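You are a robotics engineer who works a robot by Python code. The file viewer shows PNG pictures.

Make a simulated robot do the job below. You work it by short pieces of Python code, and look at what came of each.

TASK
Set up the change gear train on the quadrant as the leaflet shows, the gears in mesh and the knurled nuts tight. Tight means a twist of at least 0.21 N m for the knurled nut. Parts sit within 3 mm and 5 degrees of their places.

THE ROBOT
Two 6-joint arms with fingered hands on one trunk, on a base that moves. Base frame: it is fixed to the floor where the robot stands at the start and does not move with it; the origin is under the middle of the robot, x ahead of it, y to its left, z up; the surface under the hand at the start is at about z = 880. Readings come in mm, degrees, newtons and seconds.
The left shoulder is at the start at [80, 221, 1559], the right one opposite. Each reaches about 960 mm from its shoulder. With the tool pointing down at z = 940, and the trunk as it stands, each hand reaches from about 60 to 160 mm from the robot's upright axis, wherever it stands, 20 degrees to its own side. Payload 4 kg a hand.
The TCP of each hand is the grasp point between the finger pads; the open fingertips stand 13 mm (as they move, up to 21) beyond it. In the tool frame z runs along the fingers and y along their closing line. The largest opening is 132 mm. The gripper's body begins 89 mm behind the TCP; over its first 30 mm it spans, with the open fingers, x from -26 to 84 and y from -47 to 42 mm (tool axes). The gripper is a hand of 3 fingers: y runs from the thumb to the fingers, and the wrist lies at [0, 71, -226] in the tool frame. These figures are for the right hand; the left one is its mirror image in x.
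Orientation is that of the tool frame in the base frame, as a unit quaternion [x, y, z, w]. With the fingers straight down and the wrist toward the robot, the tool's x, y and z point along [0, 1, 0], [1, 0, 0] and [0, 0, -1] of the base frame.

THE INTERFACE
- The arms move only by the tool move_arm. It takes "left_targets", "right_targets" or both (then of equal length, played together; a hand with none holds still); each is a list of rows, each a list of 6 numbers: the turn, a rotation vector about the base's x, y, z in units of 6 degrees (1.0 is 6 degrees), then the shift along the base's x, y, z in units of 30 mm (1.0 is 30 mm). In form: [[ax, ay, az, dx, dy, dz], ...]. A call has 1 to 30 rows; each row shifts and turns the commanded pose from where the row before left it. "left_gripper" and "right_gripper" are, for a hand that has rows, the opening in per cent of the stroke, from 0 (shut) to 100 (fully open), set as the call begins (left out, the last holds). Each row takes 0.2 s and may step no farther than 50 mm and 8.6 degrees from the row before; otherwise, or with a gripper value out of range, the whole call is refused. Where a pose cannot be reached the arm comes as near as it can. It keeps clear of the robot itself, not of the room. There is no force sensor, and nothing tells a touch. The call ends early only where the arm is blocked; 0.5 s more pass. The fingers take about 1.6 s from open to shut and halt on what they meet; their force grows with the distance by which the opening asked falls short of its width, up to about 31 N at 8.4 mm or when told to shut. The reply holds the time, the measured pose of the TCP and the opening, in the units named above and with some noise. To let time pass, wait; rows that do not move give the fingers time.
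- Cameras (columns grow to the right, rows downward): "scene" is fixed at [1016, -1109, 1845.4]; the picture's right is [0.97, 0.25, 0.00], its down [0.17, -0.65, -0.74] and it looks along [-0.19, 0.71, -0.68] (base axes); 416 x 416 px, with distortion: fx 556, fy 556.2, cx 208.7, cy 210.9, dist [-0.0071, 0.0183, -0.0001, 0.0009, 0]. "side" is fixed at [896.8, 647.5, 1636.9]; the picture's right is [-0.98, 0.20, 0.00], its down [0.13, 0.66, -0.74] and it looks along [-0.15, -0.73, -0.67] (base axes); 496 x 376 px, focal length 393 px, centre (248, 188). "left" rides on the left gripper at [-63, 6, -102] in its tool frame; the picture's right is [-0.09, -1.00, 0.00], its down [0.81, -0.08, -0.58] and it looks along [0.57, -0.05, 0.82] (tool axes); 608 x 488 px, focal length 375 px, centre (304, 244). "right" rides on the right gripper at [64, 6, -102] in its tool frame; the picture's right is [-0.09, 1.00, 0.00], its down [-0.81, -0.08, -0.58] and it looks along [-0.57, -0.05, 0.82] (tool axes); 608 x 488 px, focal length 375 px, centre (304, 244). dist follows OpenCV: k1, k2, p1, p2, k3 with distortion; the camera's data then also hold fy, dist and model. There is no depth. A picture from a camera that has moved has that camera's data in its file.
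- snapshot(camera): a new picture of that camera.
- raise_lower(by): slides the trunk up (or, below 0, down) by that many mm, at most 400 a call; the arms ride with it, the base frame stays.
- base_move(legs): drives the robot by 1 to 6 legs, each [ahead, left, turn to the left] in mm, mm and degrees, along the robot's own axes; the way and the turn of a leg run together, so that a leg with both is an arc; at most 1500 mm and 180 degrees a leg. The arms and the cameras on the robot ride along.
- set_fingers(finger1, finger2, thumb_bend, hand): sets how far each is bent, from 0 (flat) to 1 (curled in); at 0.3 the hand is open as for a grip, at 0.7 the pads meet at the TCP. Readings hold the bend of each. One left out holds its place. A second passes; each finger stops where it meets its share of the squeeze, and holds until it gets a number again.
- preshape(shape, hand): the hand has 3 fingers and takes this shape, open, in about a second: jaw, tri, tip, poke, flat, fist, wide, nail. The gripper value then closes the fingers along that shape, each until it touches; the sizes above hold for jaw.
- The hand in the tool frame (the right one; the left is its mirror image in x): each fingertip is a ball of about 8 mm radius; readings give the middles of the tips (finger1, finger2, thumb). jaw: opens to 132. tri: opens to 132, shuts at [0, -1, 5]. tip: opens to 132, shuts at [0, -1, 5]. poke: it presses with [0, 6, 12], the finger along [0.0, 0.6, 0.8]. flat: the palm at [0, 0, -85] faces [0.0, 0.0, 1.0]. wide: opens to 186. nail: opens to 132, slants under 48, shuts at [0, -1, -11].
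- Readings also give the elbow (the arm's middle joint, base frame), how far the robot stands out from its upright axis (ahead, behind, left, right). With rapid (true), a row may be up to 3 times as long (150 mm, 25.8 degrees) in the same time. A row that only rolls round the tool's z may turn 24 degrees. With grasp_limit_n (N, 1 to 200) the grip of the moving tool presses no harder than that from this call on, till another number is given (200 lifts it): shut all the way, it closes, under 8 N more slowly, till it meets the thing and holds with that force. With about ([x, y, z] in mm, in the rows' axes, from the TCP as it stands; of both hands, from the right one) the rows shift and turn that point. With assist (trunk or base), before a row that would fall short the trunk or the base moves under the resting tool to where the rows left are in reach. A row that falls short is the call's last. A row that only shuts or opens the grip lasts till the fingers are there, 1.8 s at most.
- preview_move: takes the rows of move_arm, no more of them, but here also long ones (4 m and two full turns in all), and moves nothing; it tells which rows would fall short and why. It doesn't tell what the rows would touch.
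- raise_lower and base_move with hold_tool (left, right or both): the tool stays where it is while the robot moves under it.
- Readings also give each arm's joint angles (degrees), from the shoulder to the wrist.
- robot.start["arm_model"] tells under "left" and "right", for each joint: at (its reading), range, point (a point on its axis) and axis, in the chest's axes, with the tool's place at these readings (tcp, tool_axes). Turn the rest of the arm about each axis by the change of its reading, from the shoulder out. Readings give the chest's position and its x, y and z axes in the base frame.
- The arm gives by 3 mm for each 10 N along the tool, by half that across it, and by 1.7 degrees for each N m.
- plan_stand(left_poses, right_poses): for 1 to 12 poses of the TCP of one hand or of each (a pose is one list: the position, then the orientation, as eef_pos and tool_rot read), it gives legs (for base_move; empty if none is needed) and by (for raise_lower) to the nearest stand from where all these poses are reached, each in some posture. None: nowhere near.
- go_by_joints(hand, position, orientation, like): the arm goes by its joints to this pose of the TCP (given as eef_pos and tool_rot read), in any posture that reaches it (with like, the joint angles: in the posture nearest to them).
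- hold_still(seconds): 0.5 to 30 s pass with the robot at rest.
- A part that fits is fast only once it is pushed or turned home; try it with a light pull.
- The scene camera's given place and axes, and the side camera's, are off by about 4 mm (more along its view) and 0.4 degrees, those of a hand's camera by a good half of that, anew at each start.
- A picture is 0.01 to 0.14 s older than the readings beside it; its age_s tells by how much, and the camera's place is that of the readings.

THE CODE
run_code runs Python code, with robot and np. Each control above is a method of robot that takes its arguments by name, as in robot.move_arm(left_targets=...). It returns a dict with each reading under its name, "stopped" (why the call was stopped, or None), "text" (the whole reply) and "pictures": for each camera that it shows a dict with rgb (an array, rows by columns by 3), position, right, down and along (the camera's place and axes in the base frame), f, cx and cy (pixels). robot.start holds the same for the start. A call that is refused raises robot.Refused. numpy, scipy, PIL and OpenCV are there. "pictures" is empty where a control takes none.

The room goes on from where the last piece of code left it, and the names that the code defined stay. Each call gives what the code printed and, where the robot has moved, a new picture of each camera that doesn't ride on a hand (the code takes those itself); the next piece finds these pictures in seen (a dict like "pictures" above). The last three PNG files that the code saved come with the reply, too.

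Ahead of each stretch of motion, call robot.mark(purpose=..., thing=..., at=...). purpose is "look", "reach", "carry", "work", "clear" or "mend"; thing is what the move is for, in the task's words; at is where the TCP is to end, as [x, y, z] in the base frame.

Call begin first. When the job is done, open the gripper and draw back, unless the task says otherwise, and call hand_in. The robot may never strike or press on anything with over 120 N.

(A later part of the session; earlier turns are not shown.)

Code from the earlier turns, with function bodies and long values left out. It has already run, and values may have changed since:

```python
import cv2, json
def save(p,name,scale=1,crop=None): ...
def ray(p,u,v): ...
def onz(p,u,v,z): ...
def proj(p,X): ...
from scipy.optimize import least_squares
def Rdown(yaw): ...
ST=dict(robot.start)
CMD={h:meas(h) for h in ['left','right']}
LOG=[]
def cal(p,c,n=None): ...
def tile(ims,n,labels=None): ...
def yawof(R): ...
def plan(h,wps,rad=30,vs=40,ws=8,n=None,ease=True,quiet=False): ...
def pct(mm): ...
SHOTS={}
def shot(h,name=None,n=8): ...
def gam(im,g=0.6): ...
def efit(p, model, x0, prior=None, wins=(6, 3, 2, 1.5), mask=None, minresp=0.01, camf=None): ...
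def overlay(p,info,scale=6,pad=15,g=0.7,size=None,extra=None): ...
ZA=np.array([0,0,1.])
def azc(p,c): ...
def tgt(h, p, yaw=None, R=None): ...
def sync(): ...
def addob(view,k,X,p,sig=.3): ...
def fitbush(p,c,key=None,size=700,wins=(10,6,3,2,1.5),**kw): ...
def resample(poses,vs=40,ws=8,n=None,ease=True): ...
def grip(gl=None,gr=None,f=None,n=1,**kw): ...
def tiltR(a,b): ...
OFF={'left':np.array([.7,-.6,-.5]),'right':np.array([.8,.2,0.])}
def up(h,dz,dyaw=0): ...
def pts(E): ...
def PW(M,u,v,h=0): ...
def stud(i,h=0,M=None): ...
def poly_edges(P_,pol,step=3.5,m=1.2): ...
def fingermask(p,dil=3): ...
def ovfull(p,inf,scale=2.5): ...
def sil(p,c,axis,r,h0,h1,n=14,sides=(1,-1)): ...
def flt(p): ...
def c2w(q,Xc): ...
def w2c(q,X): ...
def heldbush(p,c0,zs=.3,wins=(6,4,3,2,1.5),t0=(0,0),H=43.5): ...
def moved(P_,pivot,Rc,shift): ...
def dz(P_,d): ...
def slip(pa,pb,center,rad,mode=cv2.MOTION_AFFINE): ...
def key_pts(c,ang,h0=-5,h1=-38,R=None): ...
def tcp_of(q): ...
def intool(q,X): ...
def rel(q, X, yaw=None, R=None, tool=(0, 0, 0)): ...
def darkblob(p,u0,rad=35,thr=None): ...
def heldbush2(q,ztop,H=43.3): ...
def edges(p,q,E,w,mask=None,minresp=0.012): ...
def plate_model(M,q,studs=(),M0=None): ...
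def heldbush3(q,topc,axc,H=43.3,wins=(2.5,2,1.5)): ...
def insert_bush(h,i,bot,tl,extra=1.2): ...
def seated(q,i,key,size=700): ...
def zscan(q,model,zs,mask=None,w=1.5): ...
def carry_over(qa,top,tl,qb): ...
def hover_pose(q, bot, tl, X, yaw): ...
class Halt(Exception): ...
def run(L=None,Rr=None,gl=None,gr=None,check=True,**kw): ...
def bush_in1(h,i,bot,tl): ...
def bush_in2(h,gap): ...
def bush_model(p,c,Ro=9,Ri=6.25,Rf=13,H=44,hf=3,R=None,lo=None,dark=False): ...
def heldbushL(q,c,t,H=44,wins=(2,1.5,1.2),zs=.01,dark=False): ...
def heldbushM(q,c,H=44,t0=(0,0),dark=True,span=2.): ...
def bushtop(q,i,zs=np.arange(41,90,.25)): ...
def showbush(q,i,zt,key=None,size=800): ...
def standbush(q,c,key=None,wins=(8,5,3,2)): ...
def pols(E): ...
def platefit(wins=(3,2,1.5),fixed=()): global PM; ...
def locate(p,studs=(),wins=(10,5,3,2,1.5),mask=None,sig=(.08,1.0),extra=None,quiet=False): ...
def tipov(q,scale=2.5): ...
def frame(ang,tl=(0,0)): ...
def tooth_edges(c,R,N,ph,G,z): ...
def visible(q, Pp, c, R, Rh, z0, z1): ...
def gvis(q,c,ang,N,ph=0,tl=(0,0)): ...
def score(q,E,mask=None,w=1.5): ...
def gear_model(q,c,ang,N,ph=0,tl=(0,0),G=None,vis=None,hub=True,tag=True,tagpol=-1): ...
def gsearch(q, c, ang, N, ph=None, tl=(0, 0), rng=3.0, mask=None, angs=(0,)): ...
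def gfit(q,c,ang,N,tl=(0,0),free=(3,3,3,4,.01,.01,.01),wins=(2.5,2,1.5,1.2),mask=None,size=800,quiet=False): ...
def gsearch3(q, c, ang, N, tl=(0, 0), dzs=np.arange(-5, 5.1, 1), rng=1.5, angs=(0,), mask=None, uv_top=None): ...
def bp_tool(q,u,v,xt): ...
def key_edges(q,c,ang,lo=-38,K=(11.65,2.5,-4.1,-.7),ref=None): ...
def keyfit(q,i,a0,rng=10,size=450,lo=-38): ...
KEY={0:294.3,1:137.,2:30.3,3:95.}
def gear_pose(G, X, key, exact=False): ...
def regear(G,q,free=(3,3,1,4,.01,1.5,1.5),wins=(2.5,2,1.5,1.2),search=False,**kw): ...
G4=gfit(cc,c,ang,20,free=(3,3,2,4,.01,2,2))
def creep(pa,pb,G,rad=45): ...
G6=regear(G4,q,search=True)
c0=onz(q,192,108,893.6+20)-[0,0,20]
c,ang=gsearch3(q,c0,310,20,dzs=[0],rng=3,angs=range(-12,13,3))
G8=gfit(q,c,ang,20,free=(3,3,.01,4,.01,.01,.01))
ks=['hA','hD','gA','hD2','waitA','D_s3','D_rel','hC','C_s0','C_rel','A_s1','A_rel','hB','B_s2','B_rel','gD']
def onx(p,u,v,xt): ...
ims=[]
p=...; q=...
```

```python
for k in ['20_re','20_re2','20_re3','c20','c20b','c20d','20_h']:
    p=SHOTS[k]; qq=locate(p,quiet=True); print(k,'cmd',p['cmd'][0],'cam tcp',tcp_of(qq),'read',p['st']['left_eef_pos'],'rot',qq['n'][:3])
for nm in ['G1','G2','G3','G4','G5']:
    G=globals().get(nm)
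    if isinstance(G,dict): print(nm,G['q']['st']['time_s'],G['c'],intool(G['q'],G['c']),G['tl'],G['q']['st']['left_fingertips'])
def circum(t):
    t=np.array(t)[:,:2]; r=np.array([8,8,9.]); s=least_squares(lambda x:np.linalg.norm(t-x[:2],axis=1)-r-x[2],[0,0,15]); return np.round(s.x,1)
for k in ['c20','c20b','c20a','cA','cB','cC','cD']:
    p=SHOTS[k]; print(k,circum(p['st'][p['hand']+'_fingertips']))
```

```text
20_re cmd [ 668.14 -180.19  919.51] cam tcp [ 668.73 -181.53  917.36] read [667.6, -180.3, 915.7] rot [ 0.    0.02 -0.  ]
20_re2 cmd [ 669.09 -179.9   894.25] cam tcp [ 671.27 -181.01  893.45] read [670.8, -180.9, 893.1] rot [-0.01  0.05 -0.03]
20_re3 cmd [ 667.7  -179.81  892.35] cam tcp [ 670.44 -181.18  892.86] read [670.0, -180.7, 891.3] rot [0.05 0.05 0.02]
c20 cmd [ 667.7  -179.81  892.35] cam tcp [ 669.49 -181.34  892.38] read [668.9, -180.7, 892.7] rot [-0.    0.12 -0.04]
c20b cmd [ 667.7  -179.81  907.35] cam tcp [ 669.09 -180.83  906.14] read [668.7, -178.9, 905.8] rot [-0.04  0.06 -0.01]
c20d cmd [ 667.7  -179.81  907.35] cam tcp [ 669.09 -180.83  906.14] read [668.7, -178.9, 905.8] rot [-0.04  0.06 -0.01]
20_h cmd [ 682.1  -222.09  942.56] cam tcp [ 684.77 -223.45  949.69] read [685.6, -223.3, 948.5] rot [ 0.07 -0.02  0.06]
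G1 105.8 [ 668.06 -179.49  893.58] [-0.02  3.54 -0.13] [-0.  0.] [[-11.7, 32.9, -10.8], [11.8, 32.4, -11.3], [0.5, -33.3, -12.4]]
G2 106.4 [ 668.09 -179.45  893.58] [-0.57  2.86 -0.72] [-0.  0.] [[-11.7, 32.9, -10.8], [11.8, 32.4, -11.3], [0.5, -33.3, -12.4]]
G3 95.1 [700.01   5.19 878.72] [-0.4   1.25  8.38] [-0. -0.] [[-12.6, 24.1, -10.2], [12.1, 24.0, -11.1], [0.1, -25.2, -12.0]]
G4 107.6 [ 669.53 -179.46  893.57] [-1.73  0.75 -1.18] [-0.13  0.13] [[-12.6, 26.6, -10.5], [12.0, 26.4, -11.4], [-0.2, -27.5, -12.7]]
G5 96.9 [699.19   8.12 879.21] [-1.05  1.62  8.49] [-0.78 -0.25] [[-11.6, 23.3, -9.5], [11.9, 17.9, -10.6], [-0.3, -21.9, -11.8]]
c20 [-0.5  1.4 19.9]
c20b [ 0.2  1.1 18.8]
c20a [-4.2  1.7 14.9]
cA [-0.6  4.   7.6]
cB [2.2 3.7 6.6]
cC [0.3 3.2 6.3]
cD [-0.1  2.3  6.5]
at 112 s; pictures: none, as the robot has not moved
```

```python
for st,cm in LOG[:-34]:
    o=[st['time_s']]
    for h in ('left','right'):
        o+=[h[0],np.round(np.array(st[h+'_eef_pos'])-cm[h][0],1),round(cm[h][0][2],1),st[h+'_opening']]
    print(*o)
ks=['C_s0','C_in','C_in2','A_s1','A_in','A_in2','A_in3','D_s3','D_s3b','D_s3c','B_sh','B_in']
save(tile([gam(SHOTS[k]['rgb'][140:330,200:420]) for k in ks],4,[k+' '+str(SHOTS[k]['st']['time_s']) for k in ks]),'a.png',1.7)
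ks=['h20','g20','g20b','g20c']
save(tile([gam(SHOTS[k]['rgb'][120:330,160:450]) for k in ks],2,[k+' '+str(SHOTS[k]['st']['time_s']) for k in ks]),'b.png',2.5)
```

```text
1.2 l [ 0.6 -1.6 29.8] 984.6 131.9 r [ 0.3 -0.3 30. ] 941.2 131.9
7.2 l [-6.9 -0.4  1.8] 1103.7 131.9 r [-3.9  2.6  2.7] 1020.0 131.9
10.5 l [ 298.6 -329.6    3.1] 1103.7 131.9 r [ 192.4 -114.7    2.6] 1020.0 131.9
14.1 l [ 2.1  2.  -3. ] 962.0 59.3 r [ 0.6  0.7 -0.3] 962.0 59.6
16.2 l [ 0.1 -0.4  0. ] 918.0 41.9 r [0.9 0.9 1. ] 950.3 45.2
17.6 l [ 0.5 -0.5 -0.7] 915.0 41.9 r [-0.4 -1.3 -2.1] 914.6 45.2
20.1 l [ 0.5 -0.5 -0.7] 915.0 8.5 r [-0.3 -1.5 -2.2] 914.6 11.2
23.4 l [ 2.5 -1.4 -1.1] 1000.0 8.3 r [ 0.6 -1.1 -3.4] 999.0 10.4
25.9 l [ 2.6 -1.4 -1.1] 1000.0 8.4 r [ 0.7 -0.5 -0.1] 963.1 10.5
27.7 l [ 2.7 -1.3 -1.3] 1000.0 8.4 r [ 1.4  0.1 -1.1] 928.6 10.5
29.1 l [ 2.6 -1.4 -1.2] 1000.0 7.6 r [ 0.3 -0.4 -0.9] 928.6 42.4
32.2 l [ 2.8 -1.  -1.4] 1000.0 7.3 r [ 1.6  0.7 -1. ] 952.0 42.4
33.7 l [ 2.9 -1.  -1.4] 1000.0 7.3 r [ 0.3  0.8 -1. ] 911.6 42.4
35.6 l [ 3.  -1.  -1.5] 1000.0 7.3 r [ 0.2  0.5 -1.2] 911.6 7.5
38.0 l [ 2.8 -1.1 -1.3] 1000.0 7.3 r [ 2.  -0.2  0.2] 994.9 7.3
41.0 l [ 4.   0.1 -0.5] 1000.0 7.3 r [2.  0.9 0.6] 923.4 7.1
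42.2 l [ 3.4  1.2 -0.9] 1000.0 7.3 r [2.8 0.6 1.4] 911.1 7.2
43.4 l [ 2.3 -1.3 -1.4] 1000.0 7.3 r [-0.7 -0.6 -0.5] 911.1 42.6
45.2 l [174.8 250.8   6.3] 998.5 7.8 r [163.  148.6  -6.4] 1005.0 41.6
48.9 l [2.5 1.1 1.3] 998.5 7.8 r [ 1.1  1.6 -0.9] 1005.0 41.6
51.0 l [ 1.2 -1.1  7. ] 964.0 8.8 r [1.7 2.7 0.2] 1005.0 41.6
52.2 l [2.9 0.2 0.2] 973.2 8.7 r [1.7 2.5 0.3] 1005.0 41.6
53.4 l [2.  0.5 0. ] 967.2 8.6 r [1.3 1.5 1.5] 1005.0 41.6
55.0 l [ 0.5 -0.2  1.1] 927.9 8.3 r [1.3 1.4 1.3] 1005.0 41.6
56.4 l [ 1.8  0.8 -0.2] 927.9 41.2 r [1.3 1.5 1.4] 1005.0 41.6
at 112 s; pictures: a.png, b.png
```

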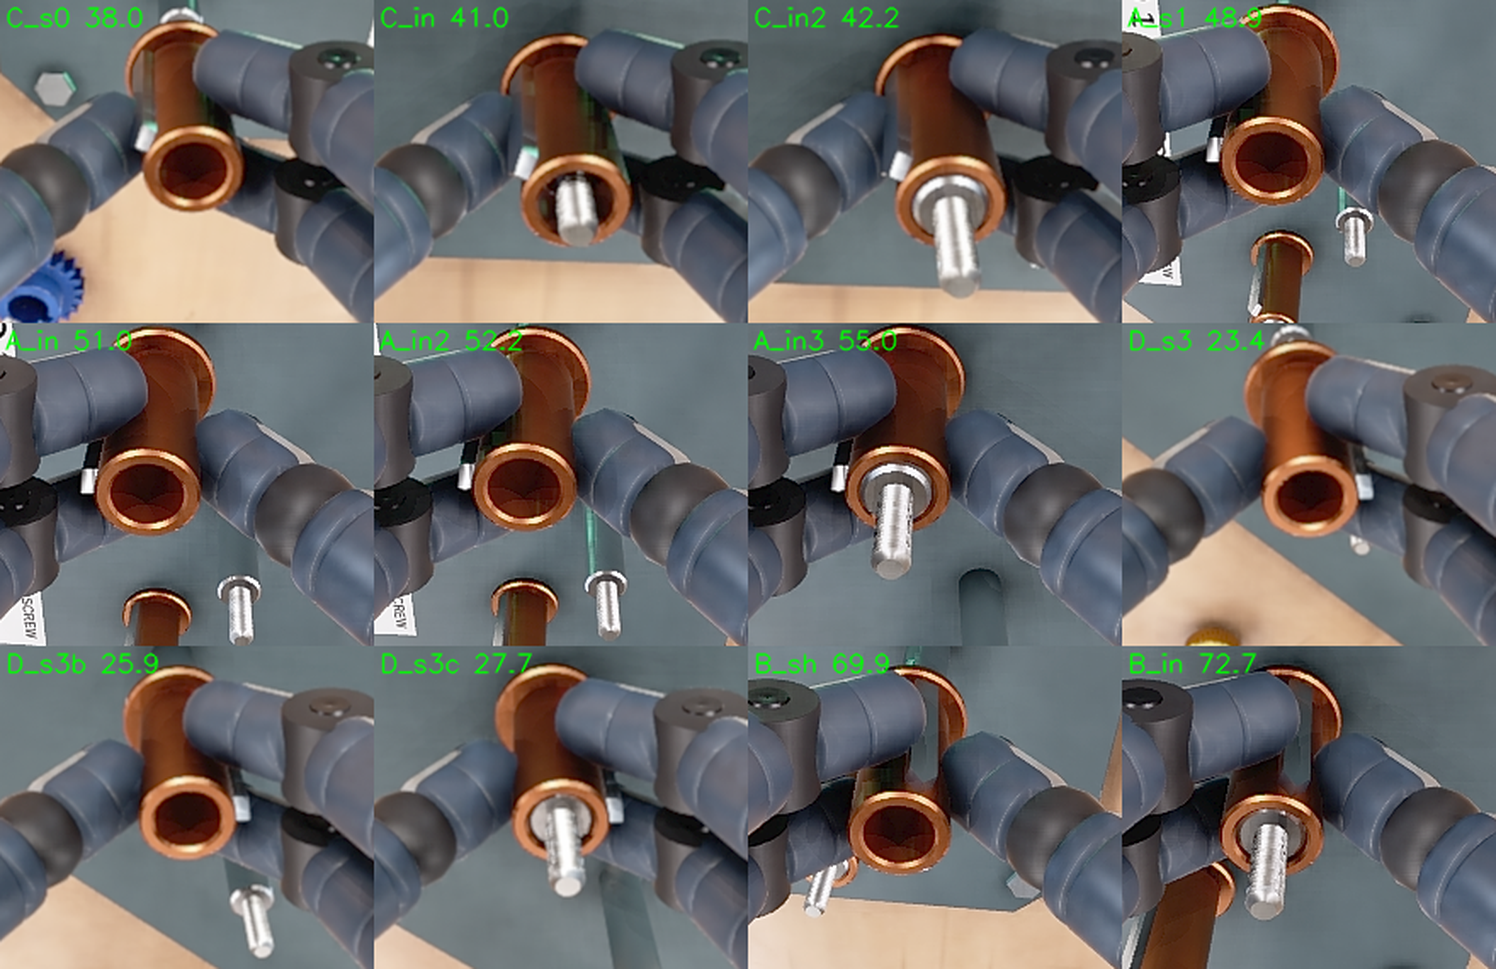

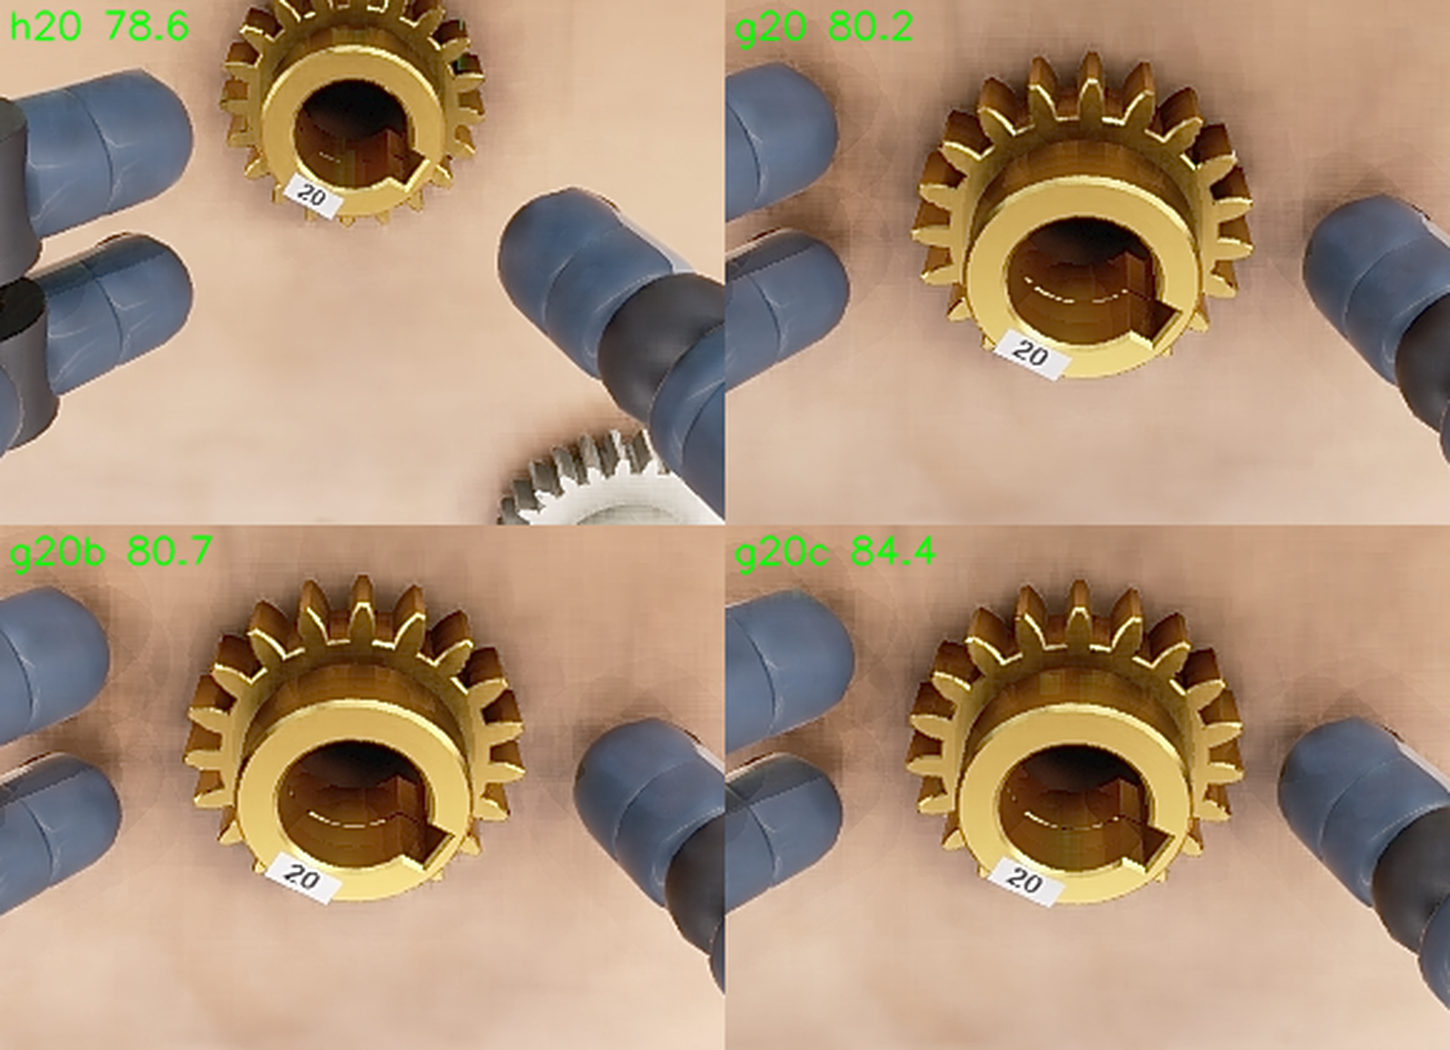

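```python
GC={'left':np.array([-1.6,1.4]),'right':np.array([-1.,2.])}
yaw=155; Rg=Rdown(yaw)
def at_tool(h,X,R,zt,off=None):
    # command putting world point X at in-tool (grip centre, zt)
    return (np.asarray(X)-R@np.r_[GC[h],zt]-(OFF[h] if off is None else off),R)
OFF['left']=np.array([1.8,-1.2,-1.])
P1=at_tool('left',G8['c'],Rg,15.)
robot.mark(purpose='mend',thing='20-tooth gear',at=[float(x) for x in P1[0]])
a=(np.r_[CMD['left'][0][:2],970.],CMD['left'][1]); b=(np.r_[P1[0][:2],968.],Rg)
s=plan('left',[a,b,P1],rad=9,vs=18,ws=6)
run(s,gl=pct(36),grasp_limit_n=3)
p=shot('left','20_re4'); q=locate(p); G9=gfit(q,G8['c'],G8['ang'],20,free=(3,3,.01,4,.01,.01,.01))
print(ST['left_fingertips'])
save(G9['im'],'a.png'); save(gam(p['rgb']),'b.png',1.6)
```

```text
left rows 10 min margin 32.0 max joint step 5.9
t=114.2 left pos [ 669.7 -181.   906.1] err [ 0.19  0.06 -3.5 ] roterr [-0.03  0.25  0.25] open 36.7
locate [ 0.03  0.03  0.09  1.11 -0.48  0.74] inliers 168 of 170 rms 0.19 sd [0.12 0.1  0.1 ] tcp-cmd [ 1.9  -0.11 -1.66]
gear 20 c [ 670.78 -180.77  893.6 ] key 309.5 ph -7.0 tilt [ 0. -0.] frac 0.81 rms 0.26 in tool [-0.1   0.74 14.34]
[[-11.7, 25.7, -10.3], [11.6, 26.3, -10.2], [-0.2, -27.6, -12.8]]
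at 114 s; pictures: scene, side, a.png, b.png
```

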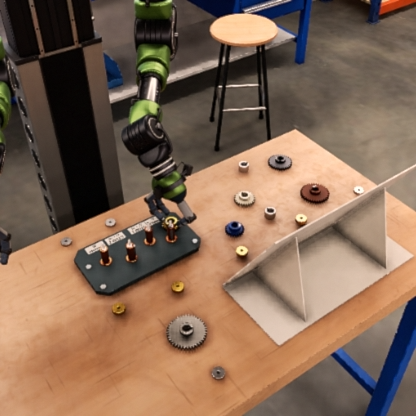

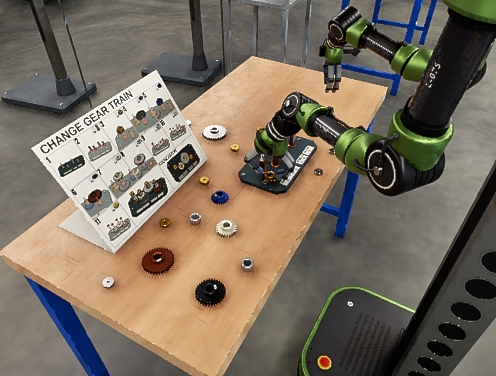

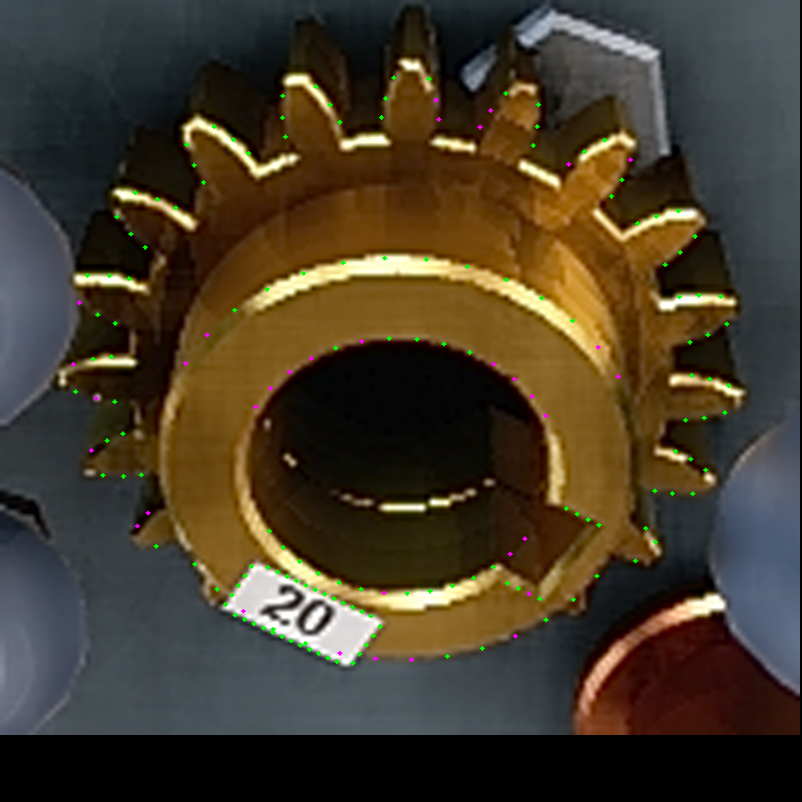

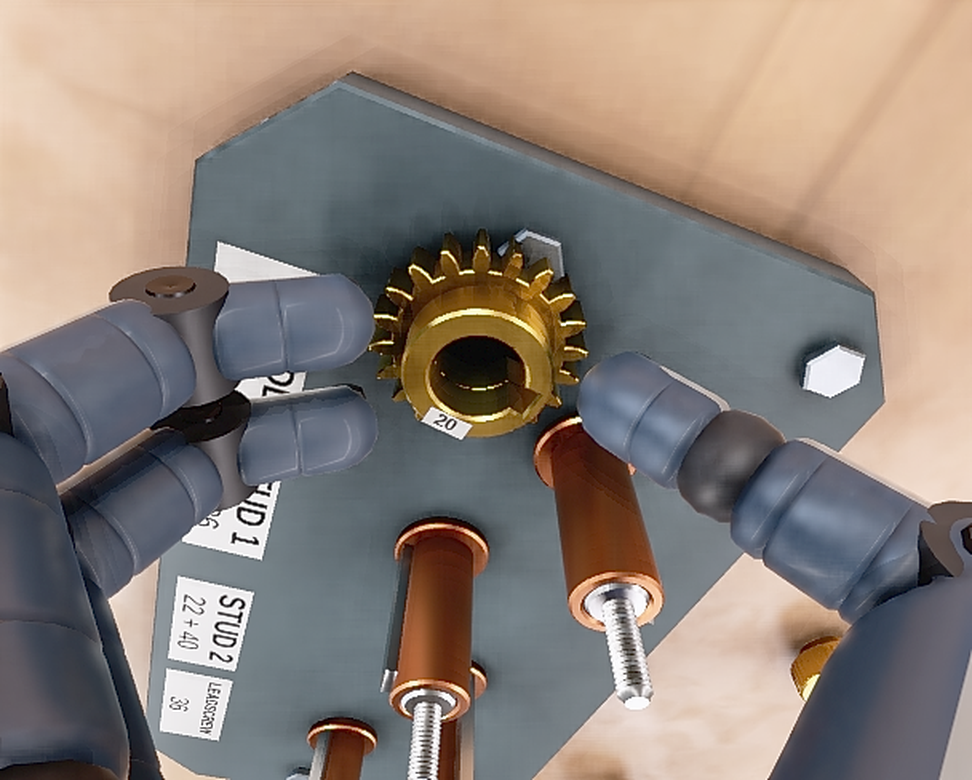

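```python
P2=rel(q,G9['c'],yaw,tool=(-1.6,1.4,10.3))
run([P2])
p=shot('left','20_re5'); q=locate(p); G10=gfit(q,G9['c'],G9['ang'],20,free=(3,3,.01,4,.01,.01,.01))
zt=intool(q,G10['c'])[2]
if 9.6<zt<11.6:
    grip(gl=0,f=3)
    p=shot('left','20_re6'); q=locate(p); G10=gfit(q,G10['c'],G10['ang'],20,free=(3,3,.01,4,.01,.01,.01)); print(circum(ST['left_fingertips']))
save(G10['im'],'a.png'); save(gam(p['rgb']),'b.png',1.6)
```

```text
t=115.1 left pos [ 671.4 -180.5  902. ] err [ 1.92  2.2  -3.56] roterr [0.13 0.22 0.25] open 36.7
locate [-0.02  0.02  0.02  1.17 -1.51  0.73] inliers 162 of 164 rms 0.2 sd [0.11 0.1  0.1 ] tcp-cmd [ 2.4   0.1  -2.93]
gear 20 c [ 670.79 -180.8   893.6 ] key 309.5 ph -7.0 tilt [0. 0.] frac 0.87 rms 0.27 in tool [-1.17  1.74  9.03]
at 115 s; pictures: scene, side, a.png, b.png
```

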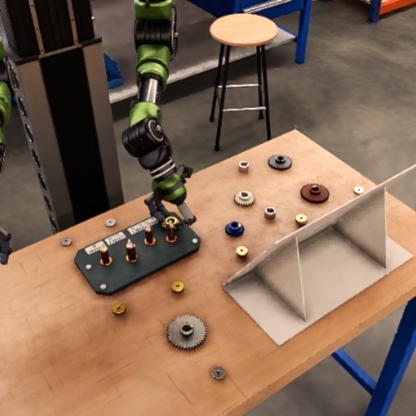

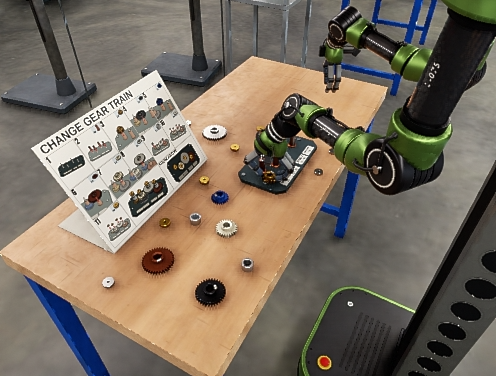

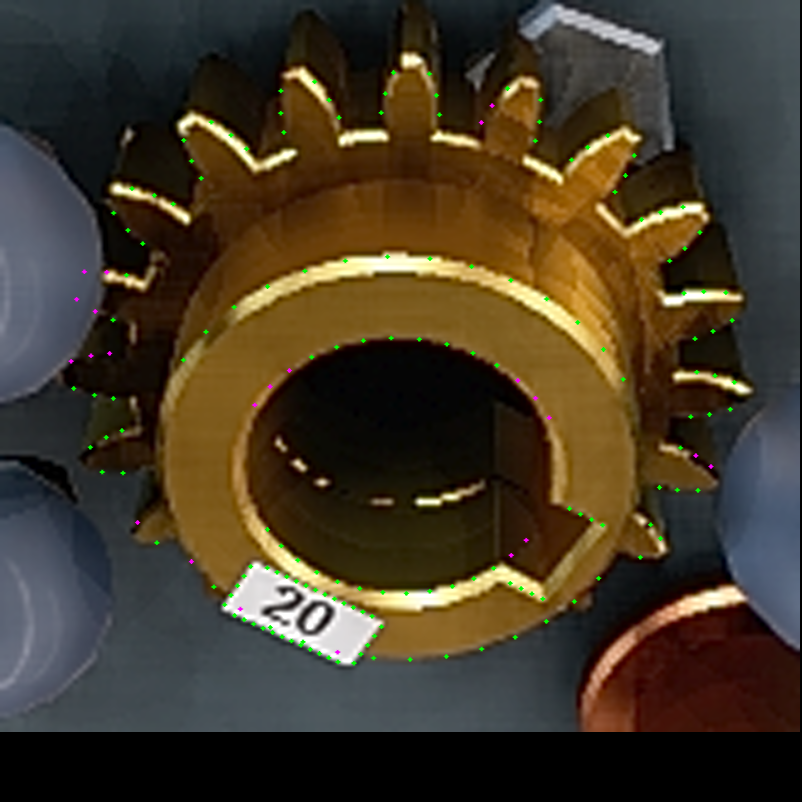

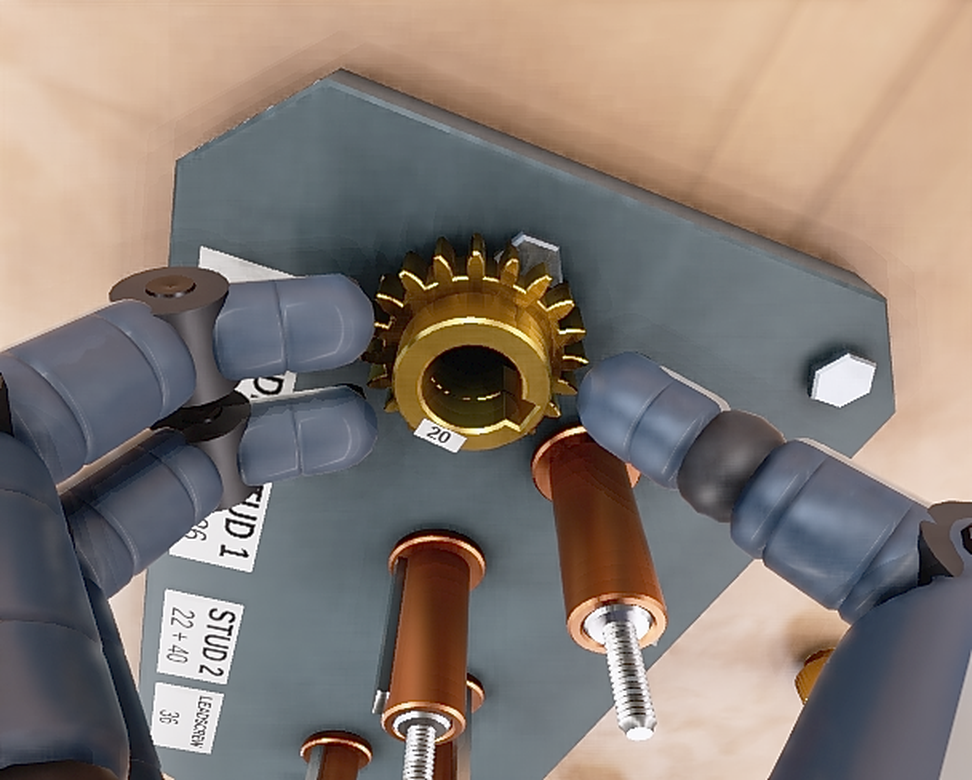

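```python
run([up('left',1.3)])
p=shot('left','20_re5b'); q=locate(p); G10=gfit(q,G9['c'],G9['ang'],20,free=(3,3,.01,4,.01,.01,.01))
zt=intool(q,G10['c'])[2]
if 9.7<zt<12:
    grip(gl=0,f=3)
    p=shot('left','20_re6'); q=locate(p); G10=gfit(q,G10['c'],G10['ang'],20,free=(3,3,.01,4,.01,.01,.01)); print(circum(ST['left_fingertips']))
save(G10['im'],'a.png'); save(gam(p['rgb']),'b.png',1.6)
```

```text
t=115.6 left pos [ 672.3 -181.8  904.5] err [ 2.82  0.9  -2.36] roterr [-0.03  0.25  0.25] open 36.7
locate [-0.02 -0.    0.06  1.25 -0.92  0.6 ] inliers 163 of 164 rms 0.19 sd [0.11 0.1  0.1 ] tcp-cmd [ 2.67 -0.7  -2.26]
gear 20 c [ 670.79 -180.74  893.6 ] key 309.5 ph -7.0 tilt [ 0. -0.] frac 0.81 rms 0.27 in tool [-1.84  2.36 11.  ]
t=116.9 left pos [ 672.5 -181.9  904.9] err [ 3.02  0.8  -1.96] roterr [-0.03  0.25  0.25] open 21.7
left tips [[-12.1, 19.5, -11.2], [12.5, 18.7, -11.3], [0.0, -19.4, -13.0]] [0.69, 0.69, 0.48]
locate [-0.04 -0.02  0.04  1.19 -1.05  0.56] inliers 122 of 126 rms 0.18 sd [0.12 0.1  0.1 ] tcp-cmd [ 2.82 -0.94 -1.9 ]
gear 20 c [ 671.07 -180.76  893.6 ] key 309.2 ph -7.0 tilt [0. 0.] frac 0.63 rms 0.29 in tool [-2.1   2.33 11.37]
[-0.3  2.4 12.8]
at 117 s; pictures: scene, side, a.png, b.png
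```

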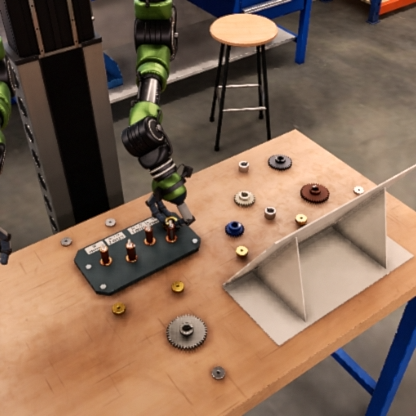

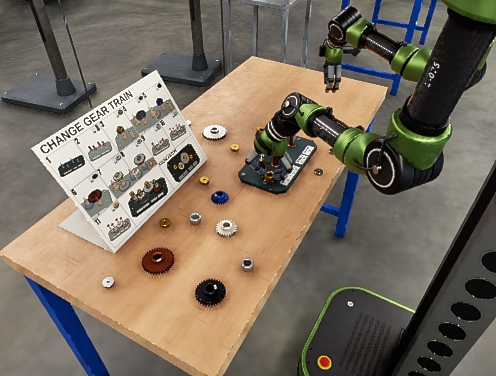

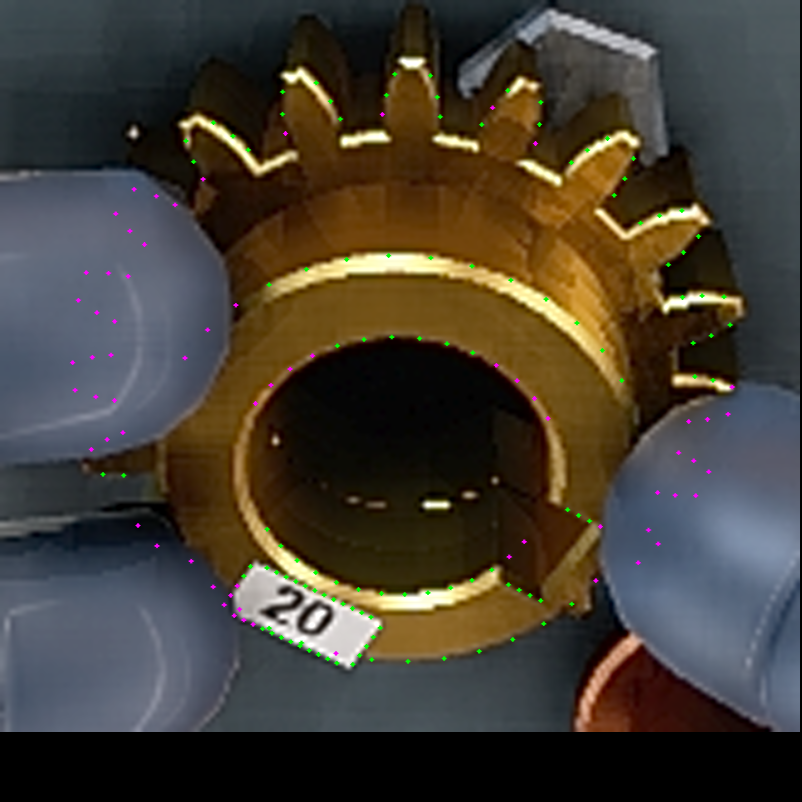

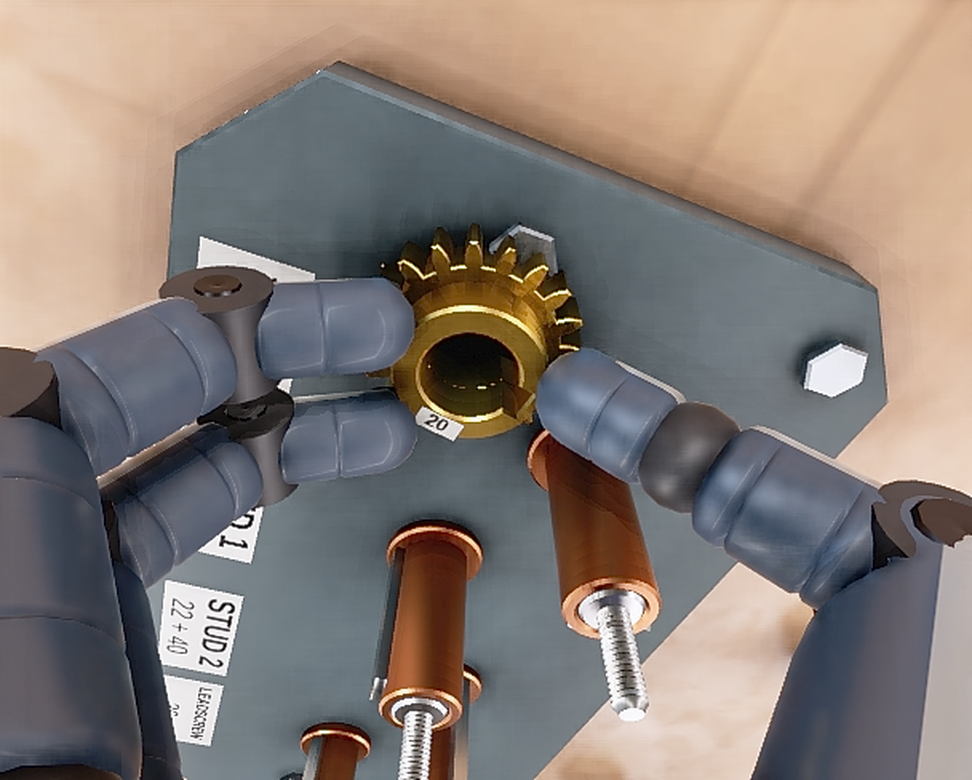

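```python
run([up('left',-2.8),up('left',-5.5)])
p=shot('left','20_re7'); q=locate(p); G11=gfit(q,G10['c'],G10['ang'],20,free=(3,3,.01,4,.01,.01,.01)); print(ST['left_fingertips'],circum(ST['left_fingertips']))
save(G11['im'],'a.png'); save(gam(p['rgb']),'b.png',1.6)
```

```text
t=117.7 left pos [ 671.3 -183.7  901.7] err [ 1.82 -1.    0.34] roterr [0.04 0.16 0.25] open 21.8
locate [0.02 0.05 0.01 0.27 0.25 0.68] inliers 121 of 124 rms 0.16 sd [0.12 0.1  0.1 ] tcp-cmd [ 2.7  -1.04  1.62]
gear 20 c [ 671.02 -180.79  893.6 ] key 308.9 ph -7.0 tilt [0. 0.] frac 0.6 rms 0.27 in tool [-2.18  2.29  9.39]
[[-12.3, 19.6, -11.6], [12.5, 18.7, -11.3], [-0.5, -19.1, -12.2]] [-0.5  2.6 12.7]
at 118 s; pictures: scene, side, a.png, b.png
```

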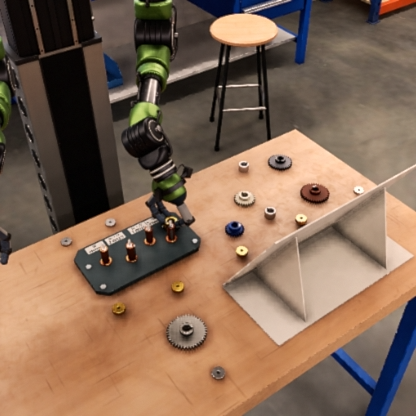

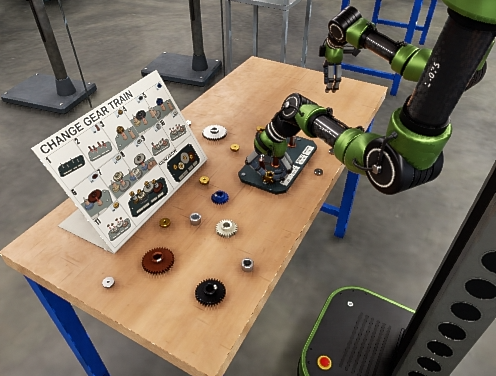

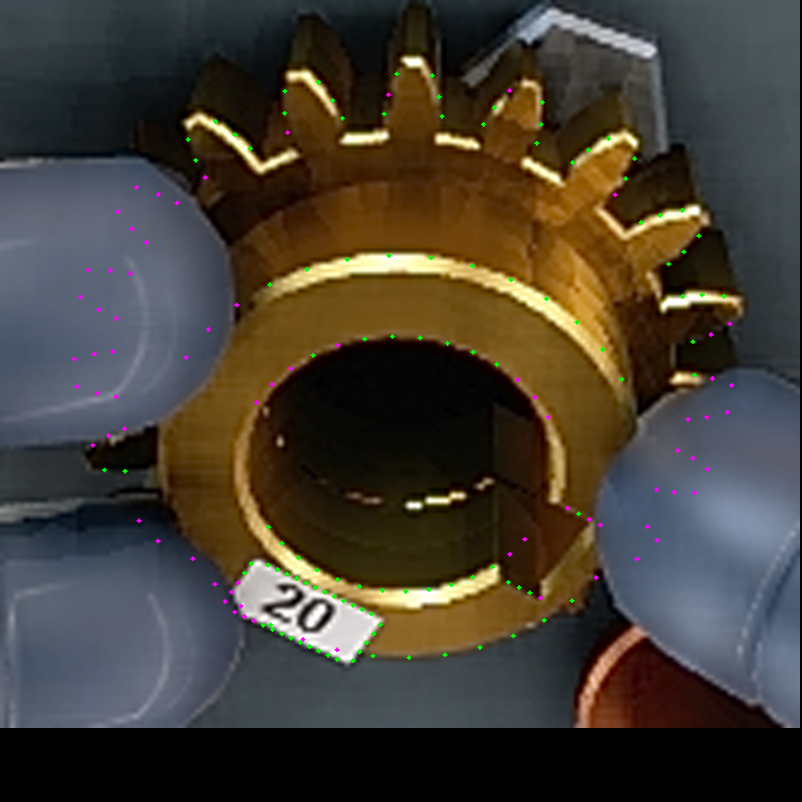

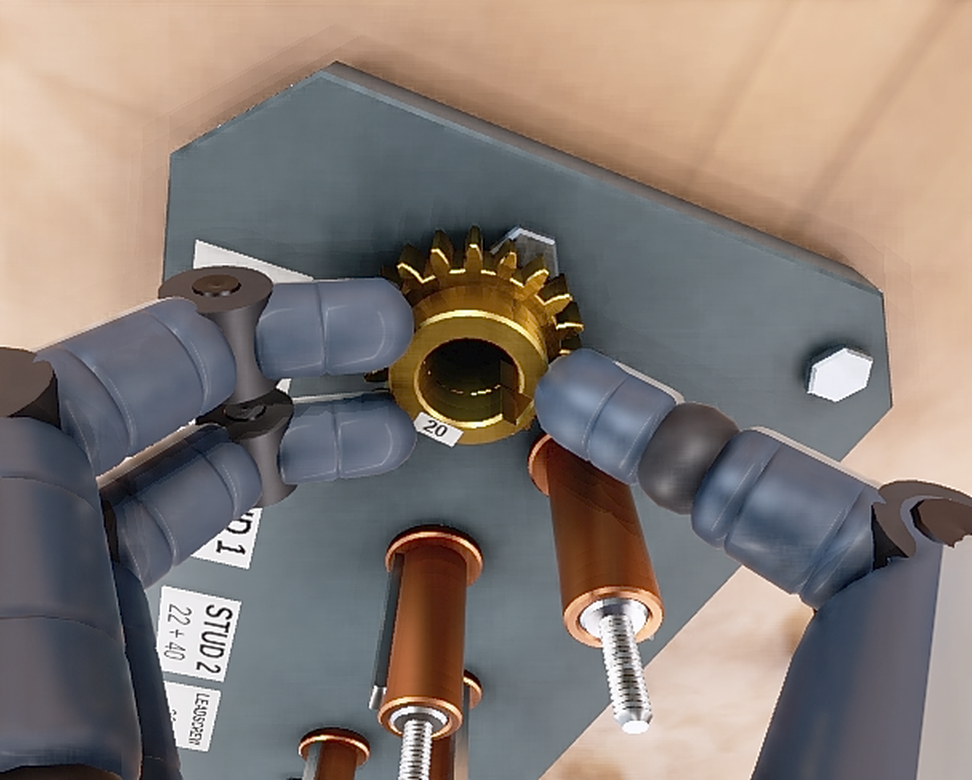

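```python
grip(gl=0,f=6)
pc=shot('left','c20e'); q=locate(pc); G12=gfit(q,G11['c'],G11['ang'],20,free=(3,3,.01,4,.01,.01,.01)); print(circum(ST['left_fingertips']))
robot.mark(purpose='carry',thing='20-tooth gear',at=[float(x) for x in gear_pose(G12,stud(0,3),KEY[0])[0]])
run([up('left',4),up('left',9),up('left',14)])
pc2=shot('left','c20f'); creep(pc,pc2,G12); q=locate(pc2); G13=regear(G12,q); print(ST['left_fingertips'],circum(ST['left_fingertips']))
save(G13['im'],'a.png'); save(gam(pc2['rgb']),'b.png',1.6)
```

```text
t=118.0 left pos [ 671.4 -183.8  901.4] err [ 1.92 -1.1   0.04] roterr [0.04 0.16 0.25] open 22.5
left tips [[-12.3, 19.6, -11.6], [12.8, 19.2, -11.1], [0.3, -19.2, -12.9]] [0.69, 0.7, 0.48]
locate [0.01 0.01 0.03 0.29 0.31 0.7 ] inliers 117 of 122 rms 0.17 sd [0.12 0.1  0.1 ] tcp-cmd [ 2.72 -1.08  1.25]
gear 20 c [ 670.97 -180.74  893.6 ] key 309.0 ph -7.0 tilt [0. 0.] frac 0.61 rms 0.31 in tool [-2.24  2.39  9.01]
[-0.   2.7 12.9]
t=119.1 left pos [ 669.3 -182.6  913.5] err [-0.18  0.1  -1.86] roterr [-0.03  0.25  0.25] open 21.5
creep px (array([ 0.23, -2.52]), 0.9917030334472656, 0.962)
locate [ 0.04 -0.04 -0.    0.06  0.11  1.06] inliers 155 of 164 rms 0.21 sd [0.12 0.1  0.1 ] tcp-cmd [ 0.58 -1.37 -1.6 ]
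gear 20 c [ 667.85 -180.65  903.27] key -52.3 ph -7.0 tilt [1.43 2.61] frac 0.57 rms 0.27 in tool [-2.17  3.44 10.48]
[[-12.0, 20.2, -9.0], [12.8, 19.2, -11.1], [0.8, -19.0, -12.4]] [-0.3  2.9 12.9]
at 119 s; pictures: scene, side, a.png, b.png
```

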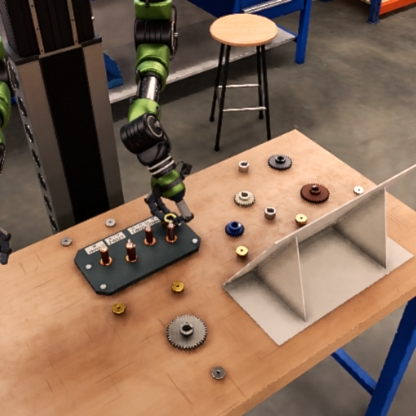

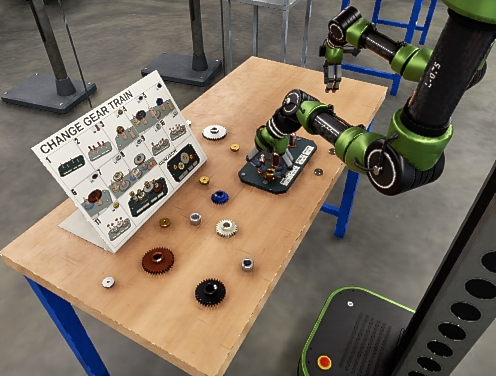

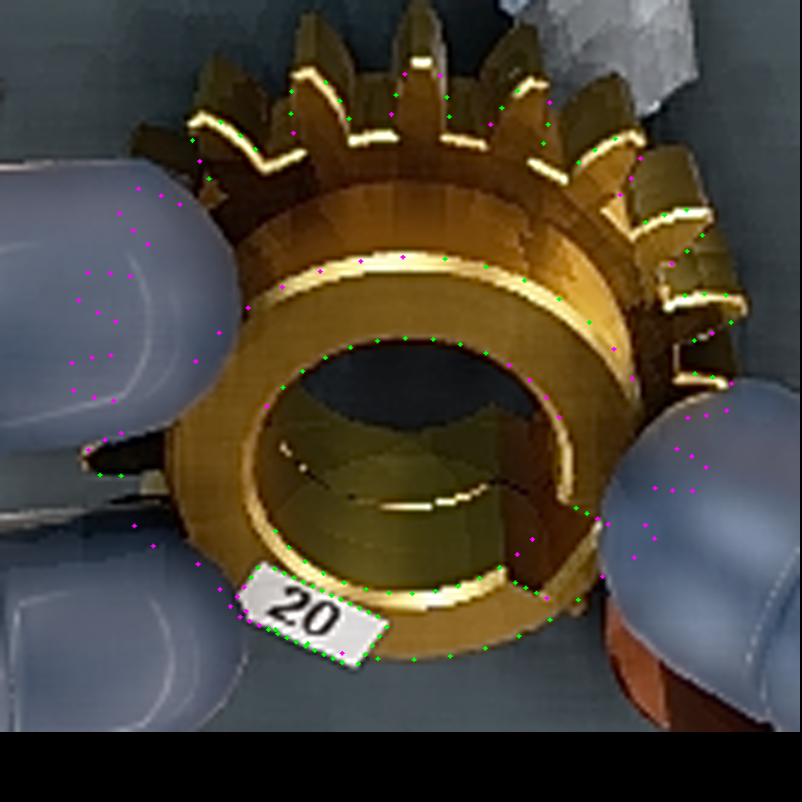

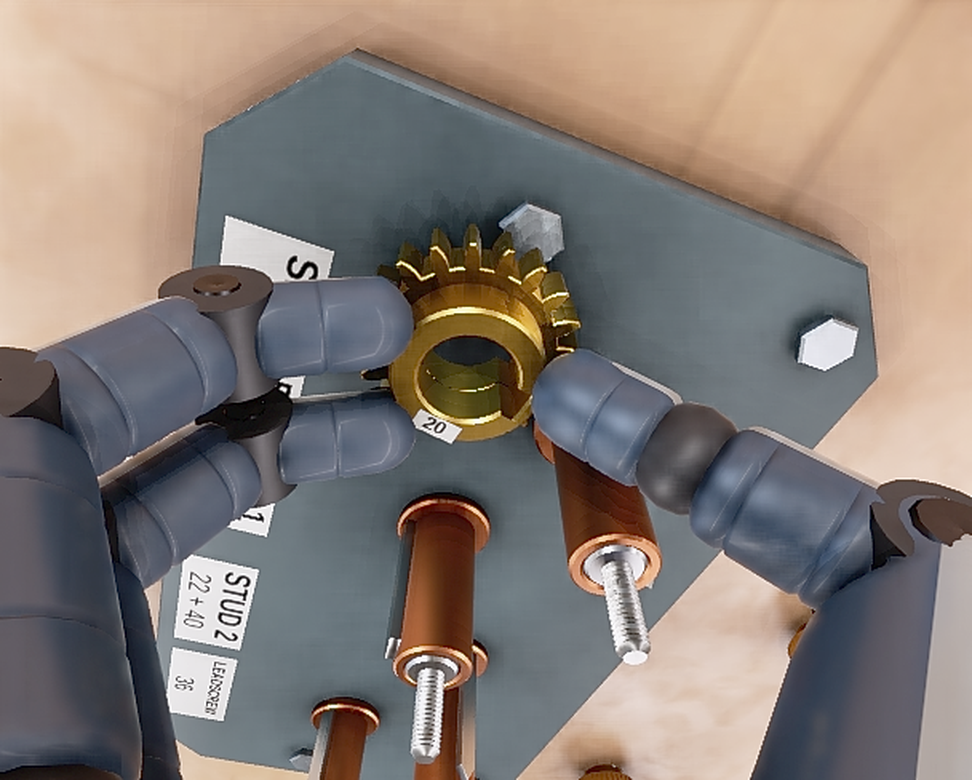

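```python
def pslip(pa,pb,c,r):
    return np.round(slip(pa,pb,np.array(c,float),r,cv2.MOTION_TRANSLATION)[0],2)
for nm,c,r in (('tag',(273,267),11),('keyway',(322,252),10),('hub front',(296,196),12),('teeth front',(296,158),14),('teeth right',(345,180),13),('f1',(215,205),22),('f2',(215,272),22),('th',(372,252),22),('f1 joint',(137,181),18)):
    print(nm,pslip(pc,pc2,c,r),' (re6->re7)',pslip(SHOTS['20_re6'],SHOTS['20_re7'],c,r),' (re7->c20e)',pslip(SHOTS['20_re7'],pc,c,r))
A=[gam(x['rgb'][130:310,190:410]) for x in (pc,pc2)]
g=[cv2.cvtColor(a,cv2.COLOR_RGB2GRAY) for a in A]
save(tile(A+[np.stack([g[0],g[1],g[1]],-1)],2),'a.png',3.4)
print('thumb joint',onx(pc2,425,286,0),'f1 joint',onx(pc2,137,179,-21))
```

```text
tag [ 0.06 -2.55]  (re6->re7) [-0.84  3.7 ]  (re7->c20e) [-0.75  0.64]
keyway [-0.38 -3.03]  (re6->re7) [-0.27  3.8 ]  (re7->c20e) [-0.62  0.61]
hub front [ 0.2  -2.26]  (re6->re7) [-0.26  2.97]  (re7->c20e) [-0.71  0.43]
teeth front [ 0.5  -1.69]  (re6->re7) [-0.14  2.32]  (re7->c20e) [-0.71  0.27]
teeth right [-0.44 -2.18]  (re6->re7) [0.48 2.77]  (re7->c20e) [-0.55  0.34]
f1 [ 0.79 -1.12]  (re6->re7) [-0.58  0.12]  (re7->c20e) [-0.65 -0.42]
f2 [-0.02 -0.02]  (re6->re7) [-0.55  0.89]  (re7->c20e) [-0.36 -0.02]
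th [-1.31 -0.26]  (re6->re7) [-0.81  0.28]  (re7->c20e) [-0.37  0.96]
f1 joint [3.24 0.05]  (re6->re7) [-1.95 -0.11]  (re7->c20e) [-1.05 -0.02]
thumb joint [  0.   -33.5  -23.85] f1 joint [-21.    40.91 -17.53]
at 119 s; pictures: a.png
```

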